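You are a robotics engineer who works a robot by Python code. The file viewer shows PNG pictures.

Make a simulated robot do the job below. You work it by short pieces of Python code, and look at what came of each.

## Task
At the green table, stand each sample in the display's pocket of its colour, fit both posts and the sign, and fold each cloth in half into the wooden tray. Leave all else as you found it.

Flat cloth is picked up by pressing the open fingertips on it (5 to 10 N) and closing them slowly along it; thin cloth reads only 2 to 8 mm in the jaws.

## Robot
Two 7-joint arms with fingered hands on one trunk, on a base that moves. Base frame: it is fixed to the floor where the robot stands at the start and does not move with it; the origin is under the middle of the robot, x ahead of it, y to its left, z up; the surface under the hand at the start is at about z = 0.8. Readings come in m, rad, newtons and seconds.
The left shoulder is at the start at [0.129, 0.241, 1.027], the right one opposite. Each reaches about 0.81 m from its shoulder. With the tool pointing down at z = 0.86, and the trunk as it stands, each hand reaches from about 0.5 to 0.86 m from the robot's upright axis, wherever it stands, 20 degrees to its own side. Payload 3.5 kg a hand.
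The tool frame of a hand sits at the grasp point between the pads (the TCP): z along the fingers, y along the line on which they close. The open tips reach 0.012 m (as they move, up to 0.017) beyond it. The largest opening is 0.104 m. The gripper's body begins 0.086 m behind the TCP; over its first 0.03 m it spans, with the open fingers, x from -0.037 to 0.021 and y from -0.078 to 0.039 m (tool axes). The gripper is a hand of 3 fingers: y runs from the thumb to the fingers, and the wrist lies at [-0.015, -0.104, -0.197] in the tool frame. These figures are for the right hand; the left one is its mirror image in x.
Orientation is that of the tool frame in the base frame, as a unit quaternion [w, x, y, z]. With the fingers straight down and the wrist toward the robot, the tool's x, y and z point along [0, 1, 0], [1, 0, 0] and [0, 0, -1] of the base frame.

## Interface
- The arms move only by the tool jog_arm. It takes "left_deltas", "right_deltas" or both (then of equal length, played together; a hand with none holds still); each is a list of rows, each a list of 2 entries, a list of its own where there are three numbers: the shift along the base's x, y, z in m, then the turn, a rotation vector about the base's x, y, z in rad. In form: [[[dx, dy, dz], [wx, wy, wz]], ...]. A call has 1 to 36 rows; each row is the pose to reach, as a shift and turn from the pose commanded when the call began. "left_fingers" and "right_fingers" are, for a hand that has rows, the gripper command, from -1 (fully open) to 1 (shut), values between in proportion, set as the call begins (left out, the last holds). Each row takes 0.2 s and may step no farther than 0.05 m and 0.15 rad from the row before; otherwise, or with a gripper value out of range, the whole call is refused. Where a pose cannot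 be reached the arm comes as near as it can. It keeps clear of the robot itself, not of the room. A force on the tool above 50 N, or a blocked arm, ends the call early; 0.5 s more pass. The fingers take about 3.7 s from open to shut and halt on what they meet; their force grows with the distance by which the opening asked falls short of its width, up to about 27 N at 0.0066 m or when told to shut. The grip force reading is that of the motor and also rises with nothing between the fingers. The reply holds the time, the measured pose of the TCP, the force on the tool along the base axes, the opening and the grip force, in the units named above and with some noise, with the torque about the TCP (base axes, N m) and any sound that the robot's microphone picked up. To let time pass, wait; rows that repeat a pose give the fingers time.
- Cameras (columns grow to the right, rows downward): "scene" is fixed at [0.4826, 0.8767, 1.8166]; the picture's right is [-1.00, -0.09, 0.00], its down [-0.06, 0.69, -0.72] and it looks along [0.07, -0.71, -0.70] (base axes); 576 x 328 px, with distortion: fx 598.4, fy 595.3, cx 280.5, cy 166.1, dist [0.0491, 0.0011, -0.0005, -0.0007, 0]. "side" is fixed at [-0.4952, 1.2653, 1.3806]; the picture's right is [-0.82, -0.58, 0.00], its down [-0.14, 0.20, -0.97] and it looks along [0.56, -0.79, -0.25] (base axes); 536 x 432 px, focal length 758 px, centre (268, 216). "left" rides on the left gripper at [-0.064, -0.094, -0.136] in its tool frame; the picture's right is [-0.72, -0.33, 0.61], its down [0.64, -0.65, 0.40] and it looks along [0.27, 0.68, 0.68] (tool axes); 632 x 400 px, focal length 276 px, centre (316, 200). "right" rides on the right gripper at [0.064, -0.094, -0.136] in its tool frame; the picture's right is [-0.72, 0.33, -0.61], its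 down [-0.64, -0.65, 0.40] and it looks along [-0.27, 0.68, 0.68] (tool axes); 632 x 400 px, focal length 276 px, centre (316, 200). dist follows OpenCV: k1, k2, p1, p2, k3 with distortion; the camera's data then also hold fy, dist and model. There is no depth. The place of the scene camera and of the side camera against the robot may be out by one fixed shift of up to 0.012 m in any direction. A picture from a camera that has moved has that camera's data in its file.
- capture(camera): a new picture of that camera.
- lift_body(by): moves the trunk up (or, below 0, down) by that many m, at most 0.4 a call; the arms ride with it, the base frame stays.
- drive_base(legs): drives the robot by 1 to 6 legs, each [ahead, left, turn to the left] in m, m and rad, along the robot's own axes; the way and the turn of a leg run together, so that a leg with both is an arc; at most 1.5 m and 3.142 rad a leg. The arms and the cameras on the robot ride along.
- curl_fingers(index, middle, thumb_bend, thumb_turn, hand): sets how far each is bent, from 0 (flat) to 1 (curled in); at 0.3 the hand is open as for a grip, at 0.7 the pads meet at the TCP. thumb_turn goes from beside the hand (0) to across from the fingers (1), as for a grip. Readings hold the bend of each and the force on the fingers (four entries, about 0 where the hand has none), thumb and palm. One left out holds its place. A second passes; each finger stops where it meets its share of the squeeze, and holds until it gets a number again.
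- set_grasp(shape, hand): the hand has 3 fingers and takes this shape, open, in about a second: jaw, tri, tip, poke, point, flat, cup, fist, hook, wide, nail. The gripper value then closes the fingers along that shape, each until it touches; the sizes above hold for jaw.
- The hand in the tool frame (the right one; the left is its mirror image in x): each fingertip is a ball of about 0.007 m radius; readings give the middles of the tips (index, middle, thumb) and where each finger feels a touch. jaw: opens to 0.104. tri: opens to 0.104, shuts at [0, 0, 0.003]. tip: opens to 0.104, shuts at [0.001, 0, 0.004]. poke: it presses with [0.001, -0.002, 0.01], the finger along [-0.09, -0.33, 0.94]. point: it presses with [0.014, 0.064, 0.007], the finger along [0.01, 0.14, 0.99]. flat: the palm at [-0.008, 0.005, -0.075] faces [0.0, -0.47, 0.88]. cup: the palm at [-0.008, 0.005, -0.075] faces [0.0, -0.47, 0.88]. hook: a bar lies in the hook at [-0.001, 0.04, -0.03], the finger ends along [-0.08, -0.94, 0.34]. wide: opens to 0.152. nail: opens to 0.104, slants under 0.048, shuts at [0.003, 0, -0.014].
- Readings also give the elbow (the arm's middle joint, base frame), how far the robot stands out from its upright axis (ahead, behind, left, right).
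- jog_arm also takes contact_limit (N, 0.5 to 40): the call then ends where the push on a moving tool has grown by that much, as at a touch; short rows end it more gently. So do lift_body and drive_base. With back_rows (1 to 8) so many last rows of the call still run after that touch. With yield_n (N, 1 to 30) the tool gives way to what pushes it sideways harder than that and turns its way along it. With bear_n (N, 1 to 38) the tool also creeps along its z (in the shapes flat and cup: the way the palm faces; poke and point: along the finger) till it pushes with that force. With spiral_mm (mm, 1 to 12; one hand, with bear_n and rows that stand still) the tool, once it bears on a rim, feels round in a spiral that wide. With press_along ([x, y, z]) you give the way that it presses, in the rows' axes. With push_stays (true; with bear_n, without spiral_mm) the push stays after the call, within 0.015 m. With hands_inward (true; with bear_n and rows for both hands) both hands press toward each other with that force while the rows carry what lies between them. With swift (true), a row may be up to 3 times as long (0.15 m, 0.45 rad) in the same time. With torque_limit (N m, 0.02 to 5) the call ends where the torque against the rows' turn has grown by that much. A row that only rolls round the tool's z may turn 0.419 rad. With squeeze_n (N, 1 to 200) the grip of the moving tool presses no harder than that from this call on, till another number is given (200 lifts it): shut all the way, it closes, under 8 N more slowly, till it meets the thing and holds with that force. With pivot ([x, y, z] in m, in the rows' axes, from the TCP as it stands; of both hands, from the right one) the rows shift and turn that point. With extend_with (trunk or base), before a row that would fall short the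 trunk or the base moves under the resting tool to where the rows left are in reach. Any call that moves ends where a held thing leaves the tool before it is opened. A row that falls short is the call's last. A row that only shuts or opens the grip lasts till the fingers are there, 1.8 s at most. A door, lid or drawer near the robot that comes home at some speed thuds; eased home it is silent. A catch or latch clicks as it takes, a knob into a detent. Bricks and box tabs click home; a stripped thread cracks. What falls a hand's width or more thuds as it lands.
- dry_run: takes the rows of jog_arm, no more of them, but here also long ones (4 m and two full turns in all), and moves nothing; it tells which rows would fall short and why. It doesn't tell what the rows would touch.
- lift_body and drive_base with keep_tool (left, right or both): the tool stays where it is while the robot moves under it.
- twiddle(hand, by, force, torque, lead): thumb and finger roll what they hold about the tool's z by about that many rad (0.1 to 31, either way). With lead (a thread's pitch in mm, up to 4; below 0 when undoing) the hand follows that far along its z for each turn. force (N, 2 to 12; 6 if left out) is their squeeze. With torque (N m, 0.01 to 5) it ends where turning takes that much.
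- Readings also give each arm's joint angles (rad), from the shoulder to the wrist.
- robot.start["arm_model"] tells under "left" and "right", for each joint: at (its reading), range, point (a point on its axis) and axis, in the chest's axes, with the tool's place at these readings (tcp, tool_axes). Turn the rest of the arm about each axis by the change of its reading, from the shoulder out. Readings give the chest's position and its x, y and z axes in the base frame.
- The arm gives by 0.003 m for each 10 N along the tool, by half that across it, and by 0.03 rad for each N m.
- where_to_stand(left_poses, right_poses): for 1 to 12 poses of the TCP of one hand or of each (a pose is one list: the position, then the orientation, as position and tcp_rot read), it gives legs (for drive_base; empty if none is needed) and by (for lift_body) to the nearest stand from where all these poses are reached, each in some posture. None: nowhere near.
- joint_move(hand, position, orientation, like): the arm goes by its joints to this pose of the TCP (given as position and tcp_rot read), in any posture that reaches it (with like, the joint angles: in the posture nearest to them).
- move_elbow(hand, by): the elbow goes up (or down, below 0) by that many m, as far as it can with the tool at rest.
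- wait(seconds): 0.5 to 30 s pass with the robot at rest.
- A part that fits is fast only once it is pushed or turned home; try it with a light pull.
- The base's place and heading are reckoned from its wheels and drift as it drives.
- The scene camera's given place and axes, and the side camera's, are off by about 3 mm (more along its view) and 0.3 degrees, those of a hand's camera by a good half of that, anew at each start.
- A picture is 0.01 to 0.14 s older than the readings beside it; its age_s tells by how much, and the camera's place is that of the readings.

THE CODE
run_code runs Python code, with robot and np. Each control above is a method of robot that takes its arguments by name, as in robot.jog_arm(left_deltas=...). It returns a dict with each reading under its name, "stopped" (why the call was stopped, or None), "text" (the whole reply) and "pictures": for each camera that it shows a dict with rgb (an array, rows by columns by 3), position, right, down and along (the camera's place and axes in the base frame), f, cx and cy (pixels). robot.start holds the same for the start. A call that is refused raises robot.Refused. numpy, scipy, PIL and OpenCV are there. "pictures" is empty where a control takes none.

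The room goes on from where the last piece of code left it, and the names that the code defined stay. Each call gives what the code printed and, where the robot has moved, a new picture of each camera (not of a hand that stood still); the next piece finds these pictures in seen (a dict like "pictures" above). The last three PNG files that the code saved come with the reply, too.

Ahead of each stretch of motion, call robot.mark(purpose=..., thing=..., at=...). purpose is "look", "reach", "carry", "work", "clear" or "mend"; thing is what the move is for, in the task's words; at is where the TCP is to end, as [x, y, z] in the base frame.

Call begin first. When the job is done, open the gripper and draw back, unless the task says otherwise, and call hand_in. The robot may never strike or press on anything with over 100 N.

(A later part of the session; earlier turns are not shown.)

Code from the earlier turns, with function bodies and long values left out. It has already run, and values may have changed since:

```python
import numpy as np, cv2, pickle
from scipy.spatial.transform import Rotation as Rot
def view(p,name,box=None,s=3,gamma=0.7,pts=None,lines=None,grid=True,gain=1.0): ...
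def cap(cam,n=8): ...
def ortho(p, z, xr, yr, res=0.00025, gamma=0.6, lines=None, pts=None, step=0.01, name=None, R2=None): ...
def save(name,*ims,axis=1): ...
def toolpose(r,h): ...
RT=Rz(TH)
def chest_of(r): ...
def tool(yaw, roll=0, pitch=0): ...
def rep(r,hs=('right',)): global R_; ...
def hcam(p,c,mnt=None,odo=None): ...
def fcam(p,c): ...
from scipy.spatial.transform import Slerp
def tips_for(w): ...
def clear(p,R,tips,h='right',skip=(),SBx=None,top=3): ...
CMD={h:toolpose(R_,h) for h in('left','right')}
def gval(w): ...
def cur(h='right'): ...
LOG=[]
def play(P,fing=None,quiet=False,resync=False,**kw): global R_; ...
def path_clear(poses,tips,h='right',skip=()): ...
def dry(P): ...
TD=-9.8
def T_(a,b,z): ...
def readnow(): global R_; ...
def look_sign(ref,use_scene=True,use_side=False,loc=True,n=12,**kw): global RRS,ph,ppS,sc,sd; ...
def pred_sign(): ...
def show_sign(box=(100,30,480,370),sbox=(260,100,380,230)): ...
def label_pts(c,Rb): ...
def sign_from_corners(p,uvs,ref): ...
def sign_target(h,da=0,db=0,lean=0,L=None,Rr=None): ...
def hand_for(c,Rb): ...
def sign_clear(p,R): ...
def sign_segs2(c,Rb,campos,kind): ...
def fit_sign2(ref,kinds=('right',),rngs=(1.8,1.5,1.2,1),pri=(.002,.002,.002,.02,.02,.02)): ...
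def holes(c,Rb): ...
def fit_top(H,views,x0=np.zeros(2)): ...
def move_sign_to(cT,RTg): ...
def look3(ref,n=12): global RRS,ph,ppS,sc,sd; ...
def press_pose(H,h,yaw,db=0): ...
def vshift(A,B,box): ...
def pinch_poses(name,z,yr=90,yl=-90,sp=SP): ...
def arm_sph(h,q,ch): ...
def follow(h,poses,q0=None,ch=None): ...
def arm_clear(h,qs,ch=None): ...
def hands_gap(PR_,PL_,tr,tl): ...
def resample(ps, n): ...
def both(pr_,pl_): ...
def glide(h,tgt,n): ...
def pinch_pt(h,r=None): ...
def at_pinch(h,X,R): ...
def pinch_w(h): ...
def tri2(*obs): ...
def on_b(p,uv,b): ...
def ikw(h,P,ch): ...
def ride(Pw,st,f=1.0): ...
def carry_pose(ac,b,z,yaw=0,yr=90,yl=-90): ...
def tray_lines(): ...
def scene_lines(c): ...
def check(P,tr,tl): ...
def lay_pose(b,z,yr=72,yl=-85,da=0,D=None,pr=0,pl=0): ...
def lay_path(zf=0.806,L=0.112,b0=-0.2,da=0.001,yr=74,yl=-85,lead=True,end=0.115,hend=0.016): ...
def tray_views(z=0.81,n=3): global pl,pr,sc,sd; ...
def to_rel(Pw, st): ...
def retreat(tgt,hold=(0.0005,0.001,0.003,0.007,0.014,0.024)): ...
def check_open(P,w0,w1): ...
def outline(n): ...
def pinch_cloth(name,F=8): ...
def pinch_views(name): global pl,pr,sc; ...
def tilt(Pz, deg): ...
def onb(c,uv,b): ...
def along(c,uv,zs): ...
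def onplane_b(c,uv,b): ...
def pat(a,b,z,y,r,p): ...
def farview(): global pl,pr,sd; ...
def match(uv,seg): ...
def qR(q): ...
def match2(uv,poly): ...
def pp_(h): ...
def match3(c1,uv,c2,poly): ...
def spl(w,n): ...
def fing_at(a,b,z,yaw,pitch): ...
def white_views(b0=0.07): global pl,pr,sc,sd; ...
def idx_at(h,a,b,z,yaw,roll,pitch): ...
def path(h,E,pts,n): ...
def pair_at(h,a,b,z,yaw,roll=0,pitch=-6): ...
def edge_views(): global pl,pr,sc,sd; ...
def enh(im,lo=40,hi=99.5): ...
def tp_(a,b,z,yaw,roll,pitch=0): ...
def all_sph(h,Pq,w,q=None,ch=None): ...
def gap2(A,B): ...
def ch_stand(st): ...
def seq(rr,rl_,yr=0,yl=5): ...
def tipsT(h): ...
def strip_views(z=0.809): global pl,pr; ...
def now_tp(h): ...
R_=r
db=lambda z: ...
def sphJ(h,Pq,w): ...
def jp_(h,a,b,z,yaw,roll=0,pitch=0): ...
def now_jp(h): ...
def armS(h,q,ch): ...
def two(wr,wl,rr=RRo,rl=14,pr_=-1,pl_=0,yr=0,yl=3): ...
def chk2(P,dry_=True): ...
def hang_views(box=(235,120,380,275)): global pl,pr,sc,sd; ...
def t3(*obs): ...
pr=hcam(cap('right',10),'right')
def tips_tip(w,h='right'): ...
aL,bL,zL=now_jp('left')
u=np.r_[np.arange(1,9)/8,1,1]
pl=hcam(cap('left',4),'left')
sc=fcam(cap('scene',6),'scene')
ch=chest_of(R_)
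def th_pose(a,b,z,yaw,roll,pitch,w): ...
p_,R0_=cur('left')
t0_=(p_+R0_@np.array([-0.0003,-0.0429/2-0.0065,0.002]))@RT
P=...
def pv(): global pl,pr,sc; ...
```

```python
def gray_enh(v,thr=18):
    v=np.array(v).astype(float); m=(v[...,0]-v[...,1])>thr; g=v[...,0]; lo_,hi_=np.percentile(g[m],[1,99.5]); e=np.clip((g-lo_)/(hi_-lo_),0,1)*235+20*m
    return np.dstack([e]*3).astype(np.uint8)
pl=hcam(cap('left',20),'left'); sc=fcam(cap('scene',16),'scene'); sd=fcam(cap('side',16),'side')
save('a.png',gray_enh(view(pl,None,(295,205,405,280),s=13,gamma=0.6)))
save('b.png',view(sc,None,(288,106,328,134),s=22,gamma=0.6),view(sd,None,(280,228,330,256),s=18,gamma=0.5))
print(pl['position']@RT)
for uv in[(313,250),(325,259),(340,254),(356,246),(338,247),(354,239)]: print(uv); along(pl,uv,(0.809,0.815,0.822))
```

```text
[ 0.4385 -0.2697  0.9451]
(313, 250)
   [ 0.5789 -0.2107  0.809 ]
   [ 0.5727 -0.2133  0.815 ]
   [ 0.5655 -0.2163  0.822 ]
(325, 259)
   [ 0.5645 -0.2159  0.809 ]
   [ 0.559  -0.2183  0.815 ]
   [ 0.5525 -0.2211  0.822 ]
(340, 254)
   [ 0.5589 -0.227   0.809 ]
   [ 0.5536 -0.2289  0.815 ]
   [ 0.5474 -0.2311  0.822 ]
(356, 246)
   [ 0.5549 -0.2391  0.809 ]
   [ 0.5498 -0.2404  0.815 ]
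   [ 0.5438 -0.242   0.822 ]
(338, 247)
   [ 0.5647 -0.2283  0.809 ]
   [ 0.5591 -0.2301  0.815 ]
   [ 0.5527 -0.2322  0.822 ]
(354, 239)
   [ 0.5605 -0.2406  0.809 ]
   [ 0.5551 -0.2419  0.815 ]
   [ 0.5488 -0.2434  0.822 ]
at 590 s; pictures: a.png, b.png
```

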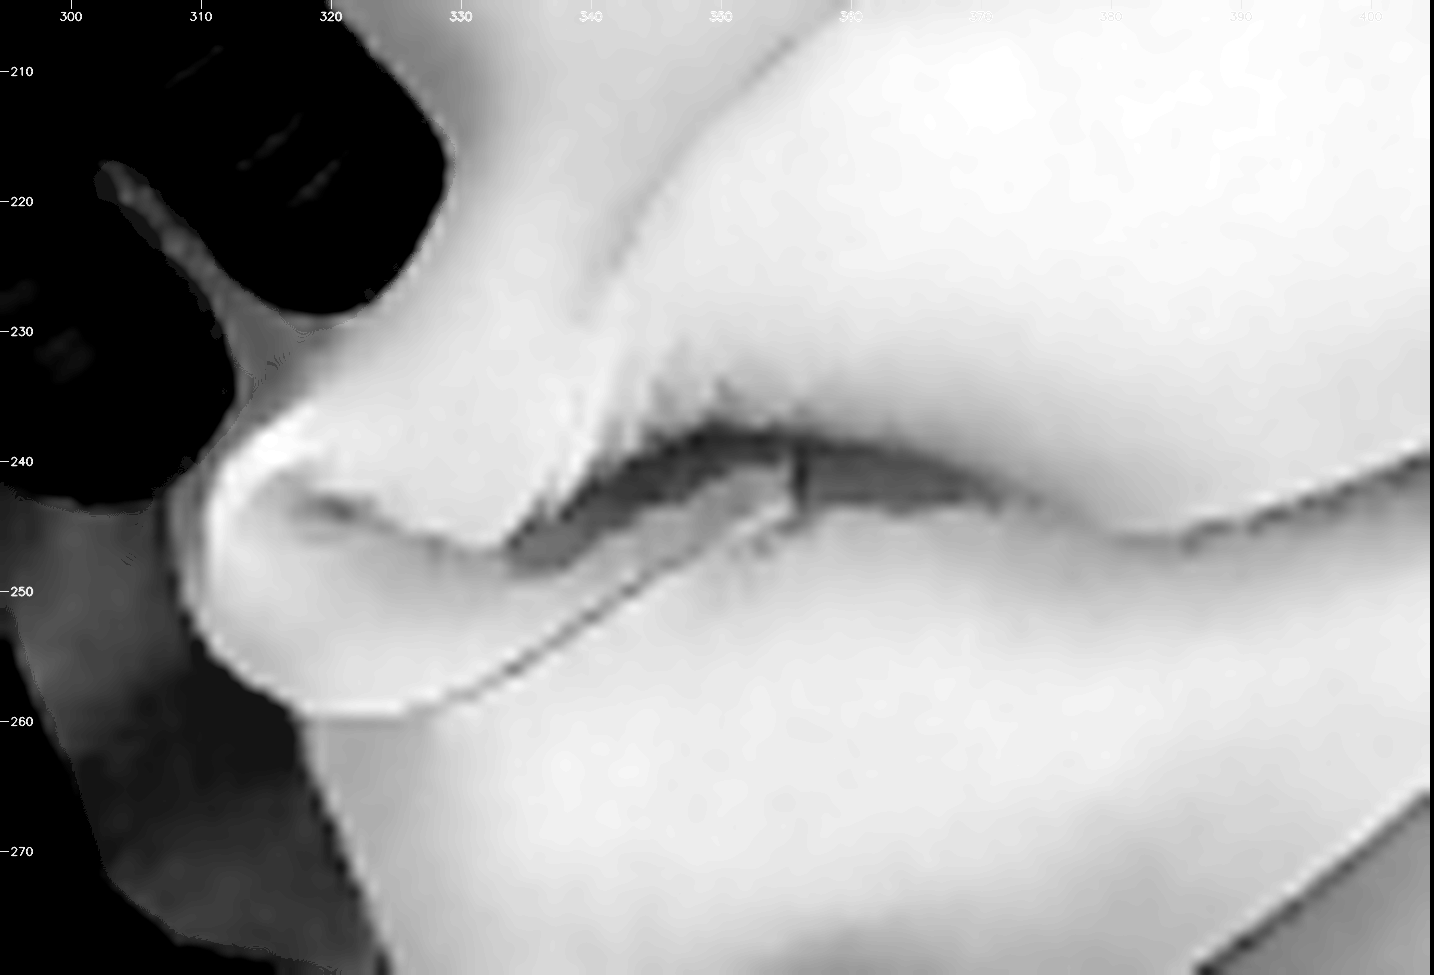

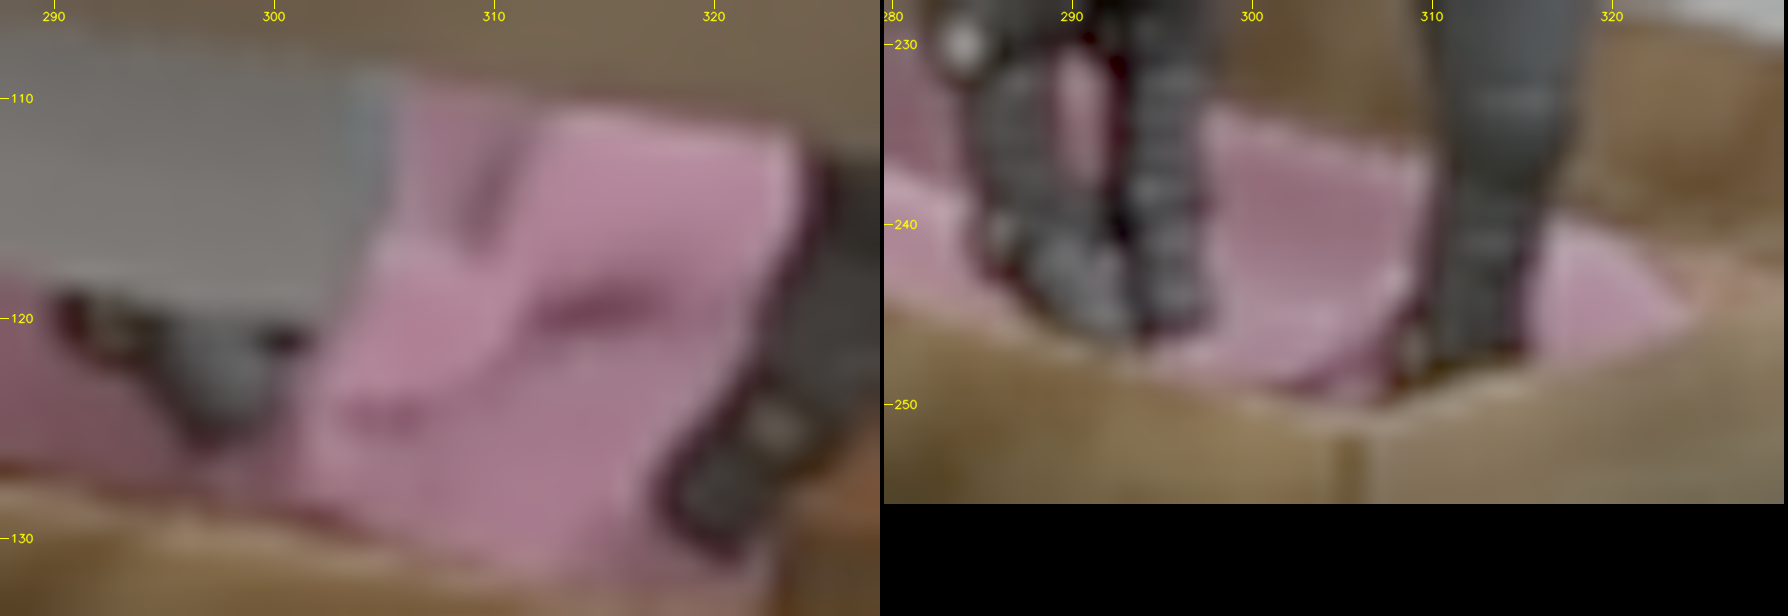

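```python
def th_now(w=0.0429):
    p_,R0_=cur('left'); return (p_+R0_@np.array([-0.0003,-w/2-0.0065,0.002]))@RT
t0_=th_now(); print(t0_)
w=spl([t0_,(t0_[0]+0.002,t0_[1],0.8225),(0.545,-0.2235,0.826),(0.560,-0.2265,0.8245),(0.5645,-0.2275,0.8195)],10)
P={'left':[th_pose(*x,-6-4*k,2+2*k,8+9*min(1,2*k),0.0429) for x,k in zip(w,np.arange(1,11)/10)]}
ch=chest_of(R_); ql=follow('left',P['left']); SRn=all_sph('right',cur('right'),0.0,np.array(R_['right_joint angles']),ch)
print(path_clear(P['left'],tips_for(0.043)*[-1,1,1],'left',skip=('table',)),arm_clear('left',ql),[round(gap2(SRn,np.r_[sphJ('left',b,0.043),armS('left',q[0],ch)])*1000) for b,q in zip(P['left'],ql)])
robot.mark(purpose='mend',thing='pink cloth',at=list(P['left'][-1][0]))
r=play(P,resync=True)
r=play({'left':[cur('left')]*4},bear_n=3,press_along=[0,0,-1]); print(tipsT('left').round(4))
pl=hcam(cap('left',6),'left'); sc=fcam(cap('scene',10),'scene')
save('a.png',view(pl,None,(290,220,440,370),s=6,gamma=0.6),view(sc,None,(288,106,328,134),s=22,gamma=0.6))
```

```text
[ 0.5288 -0.2207  0.8151]
((8.0, 'trayF', 'thumb1'), 0) (69, 'trayF', 9) [51, 50, 47, 43, 40, 37, 33, 30, 29, 30]
left err mm [ 0.5 -0.5 -1.2] deg [ 0.11 -0.23  0.24]
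t 592.4 stopped None
left p [0.5414, -0.3348, 0.8283] F [-0.4, -1.2, 0.8] M [0.16, 0.03, 0.17] w 0.0429 gf 0.0 bend [0.54, 0.54, 0.53, 1.0] ff [0.0, 0.0, 0.1, 0.0, 0.0, 0.1]
left joints allow a turn about the tool's z of: [0.698, -0.698]
left err mm [-0.4  0.2 -1.1] deg [-0.07  0.09 -0.02]
t 593.4 stopped None
left p [0.541, -0.3346, 0.8272] F [-0.5, -1.2, 3.0] M [0.21, 0.12, 0.18] w 0.0429 gf 0.1 bend [0.54, 0.54, 0.54, 1.0] ff [0.0, 0.1, 0.0, 0.1, 0.0, 0.0]
left joints allow a turn about the tool's z of: [0.873, -0.698]
[[ 0.6178 -0.2423  0.8324]
 [ 0.6207 -0.225   0.8304]
 [ 0.5635 -0.227   0.8162]]
at 593 s; pictures: scene, left, side, a.png
```

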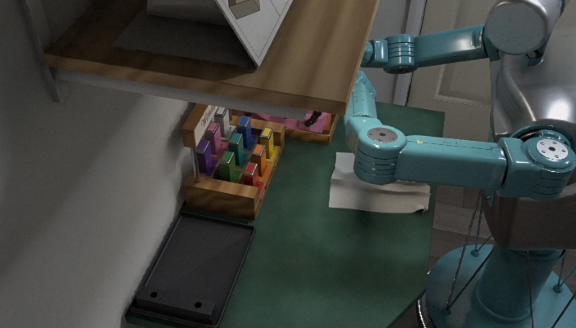

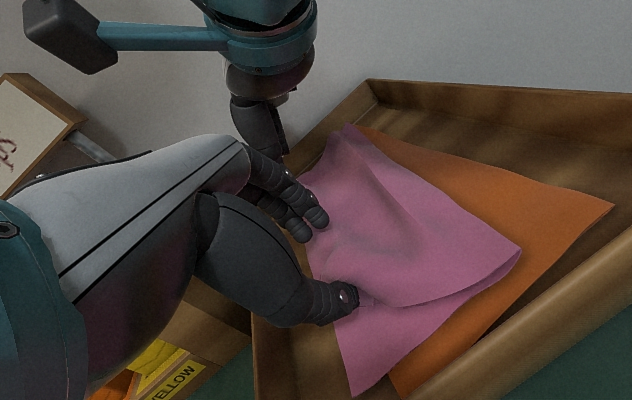

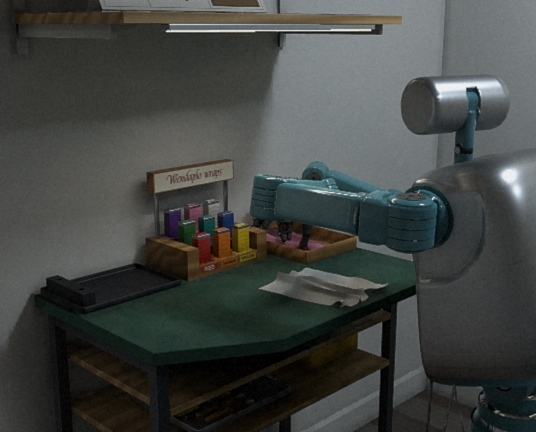

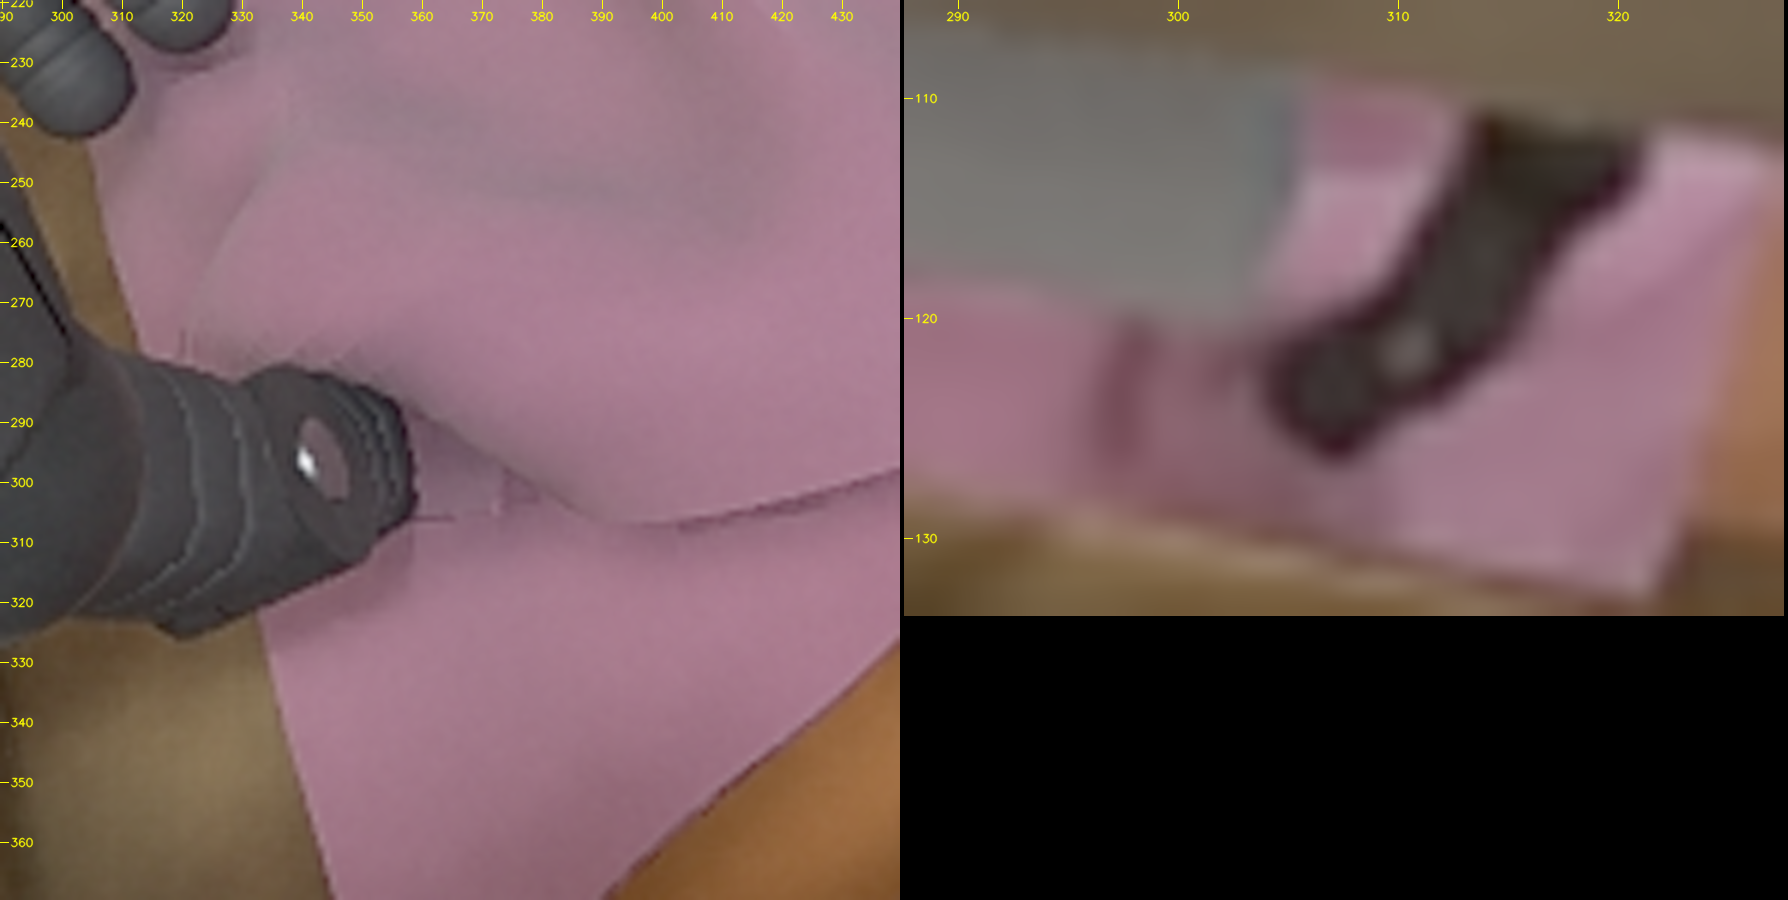

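```python
t0_=th_now(); print(t0_)
k=np.arange(1,7)/6
P={'left':[th_pose(*t0_,-10-14*x,4-4*x,17-17.2*x,0.0429) for x in k]}; P['left']+=[P['left'][-1]]*2
ch=chest_of(R_); ql=follow('left',P['left'])
g=[round(gap2(SRn,np.r_[sphJ('left',b,0.043),armS('left',q[0],ch)])*1000) for b,q in zip(P['left'],ql)]; print(g,max(e for q,e in ql))
if min(g)>10:
    r=play(P,bear_n=3.5,press_along=[0,0,-1]); print(tipsT('left').round(4))
    p0_,R0_=cur('left'); dirn=-R0_[:,1]*[1,1,0]
    u=np.r_[np.arange(1,6)/5,1,1]
    r=play({'left':[(p0_+dirn*0.0150*x,R0_) for x in u]},{'left':gval(0.072)},bear_n=3.5,press_along=[0,0,-1]); print(tipsT('left').round(4))
    pv()
```

```text
[ 0.5647 -0.2279  0.8171]
[28, 24, 21, 19, 16, 10, 10, 10] 1.8821148072151574e-05
at 593 s; pictures: none, as the robot has not moved
```

```python
P={'left':[th_pose(*t0_,-10-13*x,4+3*x,17-16.6*x,0.0429) for x in k]}; P['left']+=[P['left'][-1]]*2
ql=follow('left',P['left'])
g=[round(gap2(SRn,np.r_[sphJ('left',b,0.043),armS('left',q[0],ch)])*1000) for b,q in zip(P['left'],ql)]; print(g,max(e for q,e in ql))
pe,Re=P['left'][-1]; print(round(gap2(SRn,sphJ('left',(pe-Re[:,1]*0.015,Re),0.072))*1000),clear(pe-Re[:,1]*0.015,Re,tips_for(0.072)*[-1,1,1],'left',skip=('table',),top=1))
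if min(g)>10:
    r=play(P,bear_n=3.5,press_along=[0,0,-1]); print(tipsT('left').round(4))
    p0_,R0_=cur('left'); dirn=-R0_[:,1]*[1,1,0]
    u=np.r_[np.arange(1,6)/5,1,1]
    r=play({'left':[(p0_+dirn*0.0150*x,R0_) for x in u]},{'left':gval(0.072)},bear_n=3.5,press_along=[0,0,-1]); print(tipsT('left').round(4))
    pv()
```

```text
[29, 27, 24, 22, 21, 15, 15, 15] 2.6302019852738753e-05
28 [(30.1, 'trayF', 'thumb1')]
left err mm [0.2 0.3 0.1] deg [-0.13  0.06 -0.02]
t 595.5 stopped None
left p [0.54, -0.3411, 0.8193] F [0.2, 0.2, 2.4] M [0.02, -0.01, 0.01] w 0.0432 gf 0.1 bend [0.54, 0.54, 0.53, 1.0] ff [0.1, 0.1, 0.0, 0.0, 0.0, 0.0]
left joints allow a turn about the tool's z of: [1.222, -0.698]
[[ 0.6145 -0.2556  0.8164]
 [ 0.6211 -0.2395  0.8136]
 [ 0.5647 -0.2263  0.8159]]
left err mm [ 0.5 -0.6 -0.6] deg [-0.19 -0.36  0.03]
t 597.4 stopped None
left p [0.5279, -0.3336, 0.8187] F [0.9, -1.1, 4.5] M [0.04, -0.14, 0.02] w 0.0525 gf 2.1 bend [0.51, 0.43, 0.52, 1.0] ff [0.0, 0.0, 0.0, 0.0, 0.0, 0.1]
left joints allow a turn about the tool's z of: [1.222, -0.698]
[[ 0.6039 -0.2508  0.8162]
 [ 0.6199 -0.2393  0.8134]
 [ 0.5511 -0.2215  0.8149]]
at 598 s; pictures: scene, left, side, a.png, b.png
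```

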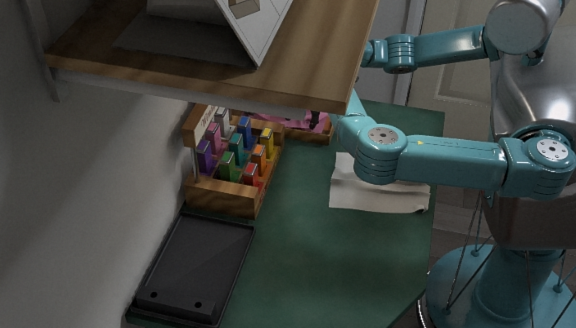

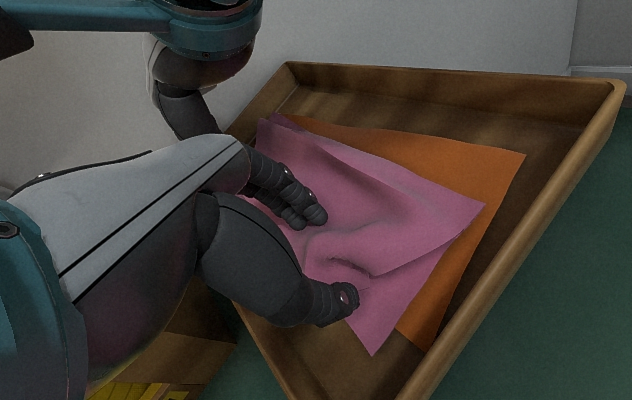

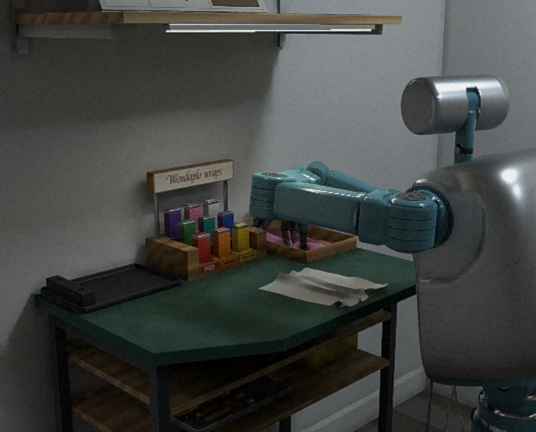

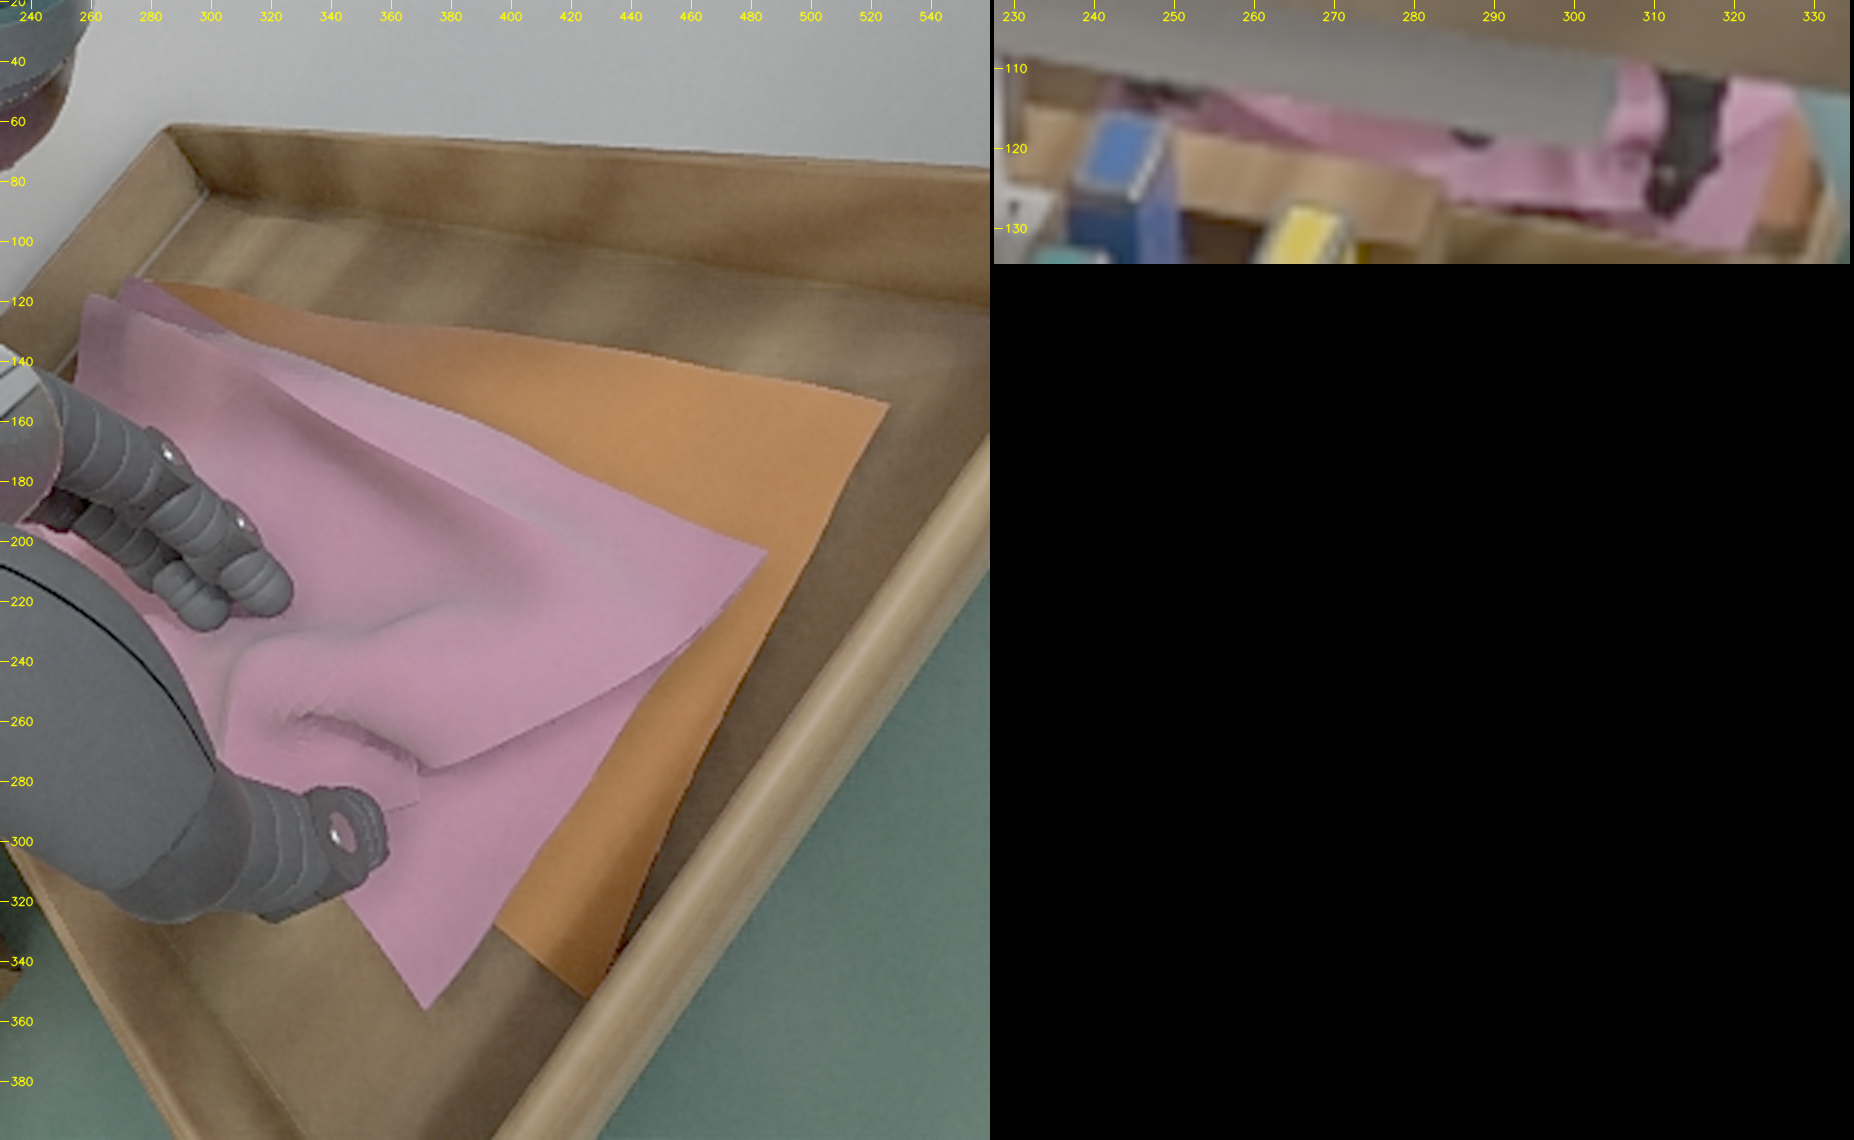

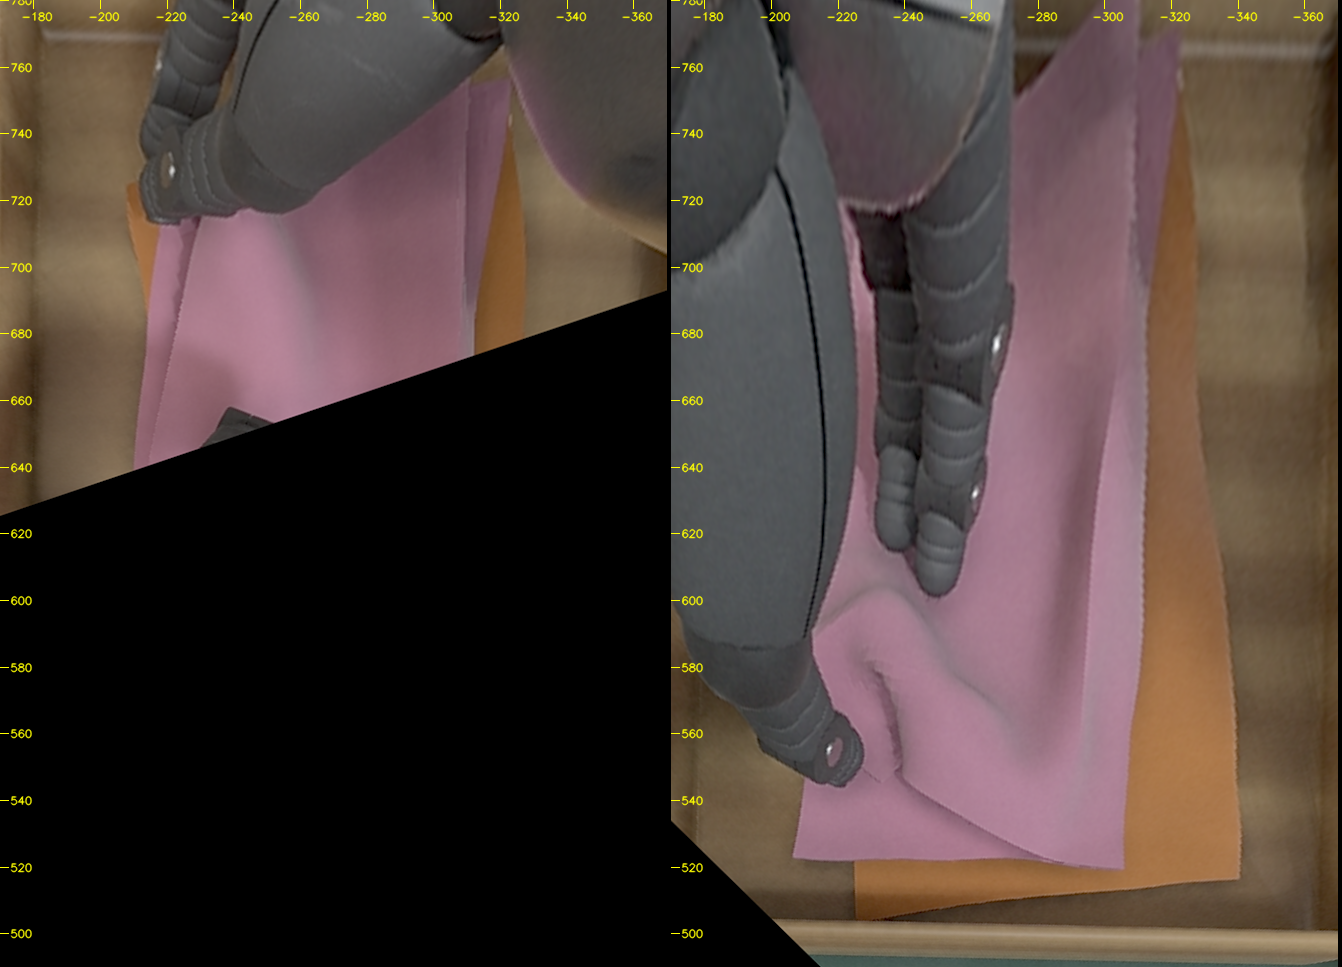

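```python
r=robot.wait(seconds=0.5); rep(r,('left','right')); print(tipsT('left').round(4),r['left_fingertips'])
print(r['text'][:200])
for l in LOG[95:]:
    if 500<l['t']<520: print(l['t'],l['left_grip_width'],l['left_grip_force'],l['left_bend'],l['left_wrist_force'],l['right_grip_width'],l['right_grip_force'],l['right_bend'],l['right_wrist_force'])
```

```text
t 598.4 stopped None
left p [0.5278, -0.3336, 0.8184] F [0.8, -0.9, 4.1] M [0.0, -0.16, 0.03] w 0.0519 gf 0.6 bend [0.51, 0.45, 0.52, 1.0] ff [0.0, 0.0, 0.0, 0.0, 0.1, 0.1]
right p [0.6701, -0.3496, 0.8301] F [-2.1, -0.4, 0.3] M [0.04, -0.19, -0.07] w 0.0 gf 6.1 bend [0.66, 1.0, 0.7, 1.0] ff [0.0, 0.0, 0.0, 0.1, 0.0, 0.0]
[[ 0.6038 -0.2508  0.8159]
 [ 0.6187 -0.2386  0.8137]
 [ 0.5504 -0.2216  0.8152]] [[-0.006, 0.0314, 0.0037], [0.0112, 0.0403, 0.0039], [0.0, -0.0292, 0.0028]]
t: 598.4
left_position: [0.5278, -0.3336, 0.8184]
left_tcp_rot: [0.035, 0.877, 0.477, -0.051]
left_wrist_force: [0.8, -0.9, 4.1]
left_mean force: [0.87, -1.1, 4.33]
left_moment: [0.0, -0.16, 0.03]
lef
500.3 0.0714 0.1 [0.41, 0.43, 0.43, 0.99] [-0.2, -0.1, -0.5] 0.0705 0.1 [0.42, 0.43, 0.43, 0.99] [0.3, 0.1, -0.7]
502.9 0.0432 0.2 [0.54, 0.54, 0.52, 1.0] [-0.4, -0.7, 1.1] 0.0414 0.0 [0.54, 0.54, 0.56, 1.0] [-0.3, 0.5, 0.0]
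504.8 0.0432 0.0 [0.54, 0.54, 0.52, 1.0] [-0.4, -0.6, 0.6] 0.0414 0.2 [0.54, 0.54, 0.56, 1.0] [0.6, -0.5, 0.2]
506.3 0.0408 0.0 [0.54, 0.54, 0.55, 1.0] [-0.5, 0.4, 10.4] 0.0426 0.1 [0.54, 0.54, 0.52, 1.0] [1.5, 0.0, 8.2]
508.8 0.0003 2.9 [0.65, 0.7, 0.71, 1.0] [-0.4, -0.3, 0.7] 0.0072 0.2 [0.68, 0.61, 0.69, 1.0] [0.6, 1.8, 3.8]
512.6 0.0888 0.0 [0.36, 0.36, 0.36, 0.98] [-0.2, -0.5, 0.6] 0.0873 0.1 [0.36, 0.36, 0.37, 0.98] [0.7, 0.1, 0.0]
514.1 0.0882 0.0 [0.36, 0.36, 0.36, 0.98] [-0.2, -0.3, 6.4] 0.087 0.1 [0.36, 0.36, 0.37, 0.98] [0.6, -0.5, 7.7]
516.2 0.0477 1.3 [0.53, 0.48, 0.54, 1.0] [0.1, -2.7, 6.0] 0.0474 0.9 [0.55, 0.48, 0.54, 1.0] [0.2, 1.8, 4.8]
517.8 0.0666 0.1 [0.44, 0.44, 0.46, 0.99] [-0.7, -0.6, 0.1] 0.0513 0.0 [0.5, 0.49, 0.5, 1.0] [0.1, 0.2, -0.2]
519.6 0.0288 0.0 [0.62, 0.6, 0.59, 1.0] [-0.6, -0.2, 0.7] 0.0282 0.1 [0.61, 0.59, 0.59, 1.0] [0.4, 0.0, 0.2]
at 599 s; pictures: scene, side
```

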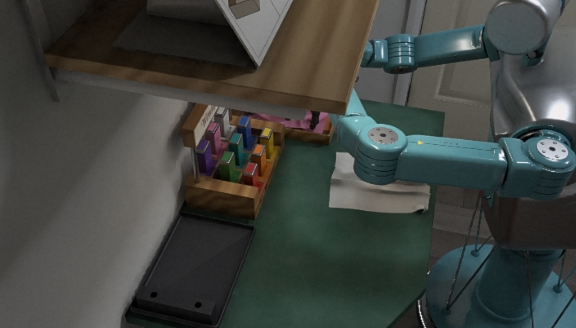

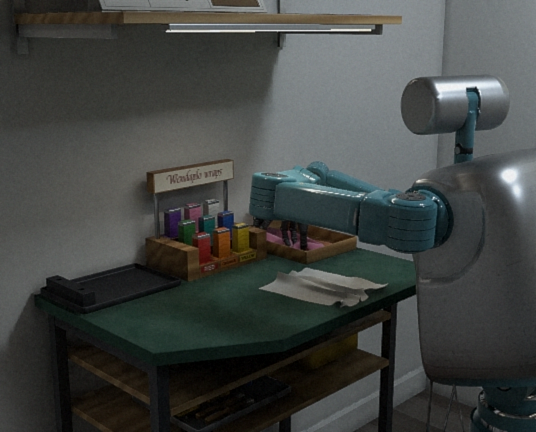

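```python
robot.mark(purpose='mend',thing='pink cloth',at=list(cur('left')[0]))
r=robot.curl_fingers(thumb_bend=0.38,hand='left'); rep(r,('left',)); print(tipsT('left').round(4),r['left_fingertips'])
pv()
```

```text
t 599.8 stopped None
left p [0.5278, -0.3336, 0.8184] F [0.8, -1.0, 4.2] M [0.05, -0.14, 0.03] w 0.066 gf 0.1 bend [0.51, 0.45, 0.37, 1.0] ff [0.1, 0.0, 0.0, 0.0, 0.0, 0.0]
[[ 0.6038 -0.2508  0.8159]
 [ 0.6187 -0.2386  0.8137]
 [ 0.5338 -0.2113  0.8137]] [[-0.006, 0.0314, 0.0037], [0.0112, 0.0403, 0.0039], [0.0032, -0.0485, 0.0037]]
at 600 s; pictures: scene, left, side, a.png, b.png
```

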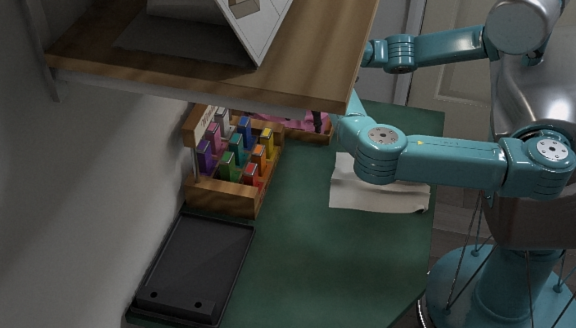

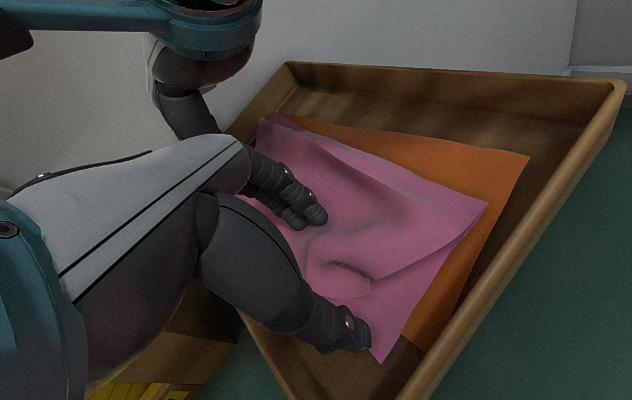

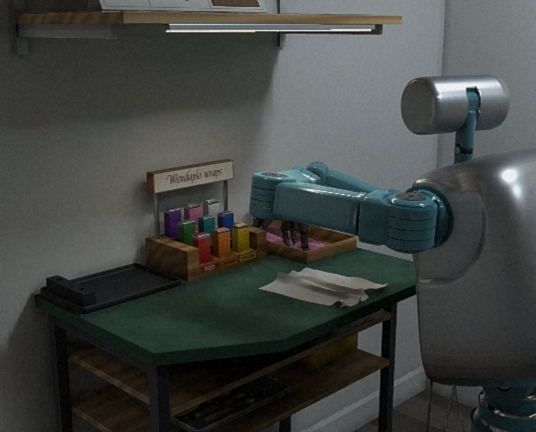

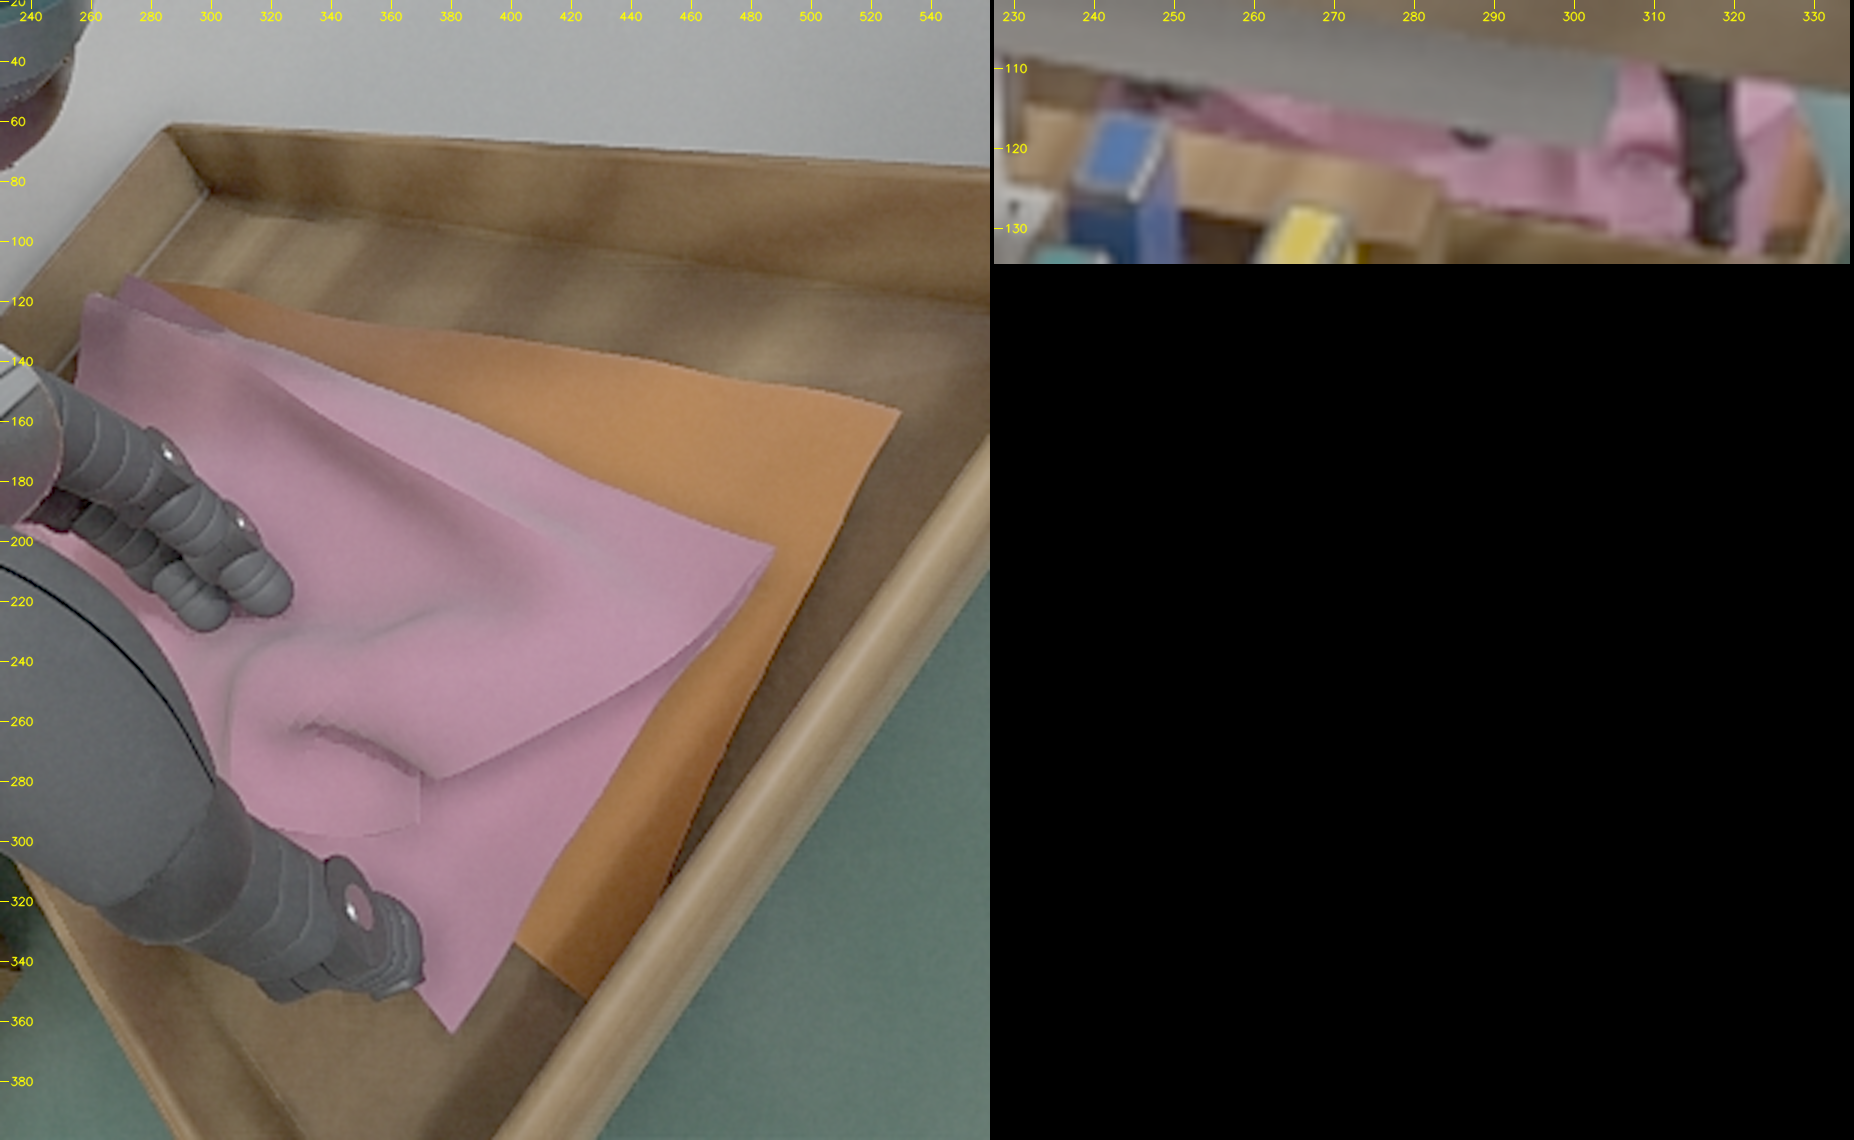

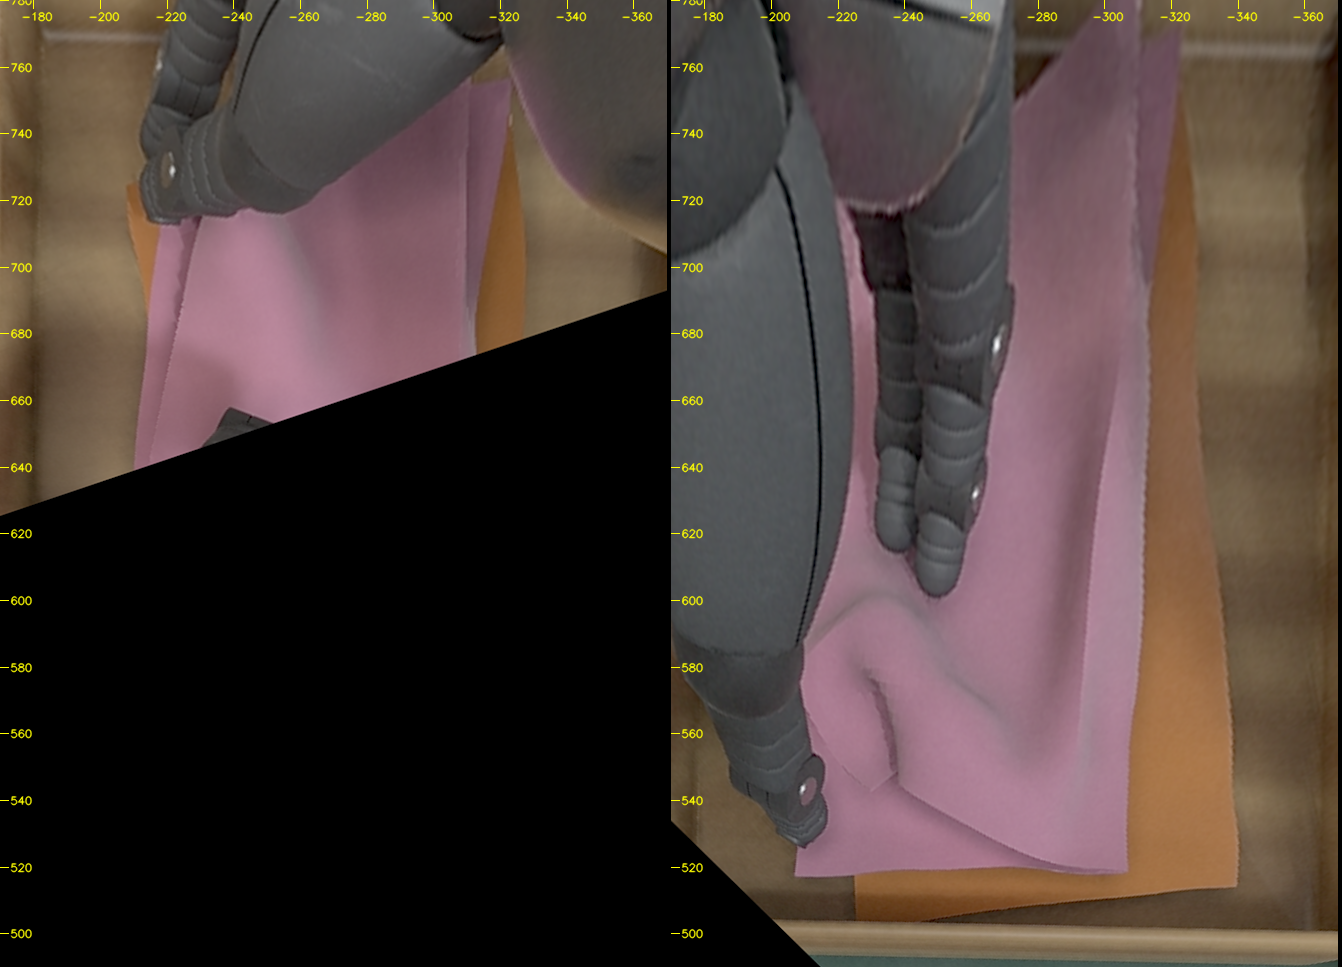

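```python
CMD['left']=toolpose(R_,'left')
W0=0.040; Eh=th_pose(0.5545,-0.2255,0.8195,-58,0,0.5,W0)
p0_,R0_=cur('left'); Sl=Slerp([0,1],Rot.from_matrix([R0_,Eh[1]]))
ps=[(p0_+[0,0,z],R0_) for z in(0.003,0.009,0.018)]
mid=[(ps[-1][0]+(Eh[0]+[0,0,0.02]-ps[-1][0])*x+[0,0,0.008*np.sin(np.pi*x)],Sl(x).as_matrix()) for x in(0.1,0.26,0.45,0.64,0.82,0.94,1)]
P={'left':ps+mid+[(Eh[0]+[0,0,z],Eh[1]) for z in(0.011,0.004,0)]}
ch=chest_of(R_); ql=follow('left',P['left'])
g=[round(gap2(SRn,np.r_[sphJ('left',b,0.05),armS('left',q[0],ch)])*1000) for b,q in zip(P['left'],ql)]; print(g,max(e for q,e in ql),arm_clear('left',ql),path_clear(P['left'],tips_for(0.045)*[-1,1,1],'left',skip=('table',)),dry(P))
if min(g)>9:
    robot.mark(purpose='mend',thing='pink cloth',at=list(Eh[0]))
    r=play({'left':P['left'][:3]},quiet=True,resync=False)
    r=play({'left':P['left'][3:]},{'left':gval(W0)},resync=True)
    r=play({'left':[cur('left')]*5},bear_n=4.5,press_along=[0,0,-1]); print(tipsT('left').round(4))
    pl=hcam(cap('left',6),'left'); sc=fcam(cap('scene',10),'scene')
    save('a.png',view(pl,None,(270,190,440,370),s=5,gamma=0.6),ortho(pl,0.81,(0.49,0.64),(-0.35,-0.18),res=0.0002,R2=RT,step=0.02))
```

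```text
[27, 24, 19, 17, 13, 11, 7, 4, 3, 4, 9, 10, 10] 6.533511196936978e-05 (73, 'blockR', 12) ((36.4, 'trayF', 'thumb1'), 0) every row is in reach
at 600 s; pictures: scene, side
```

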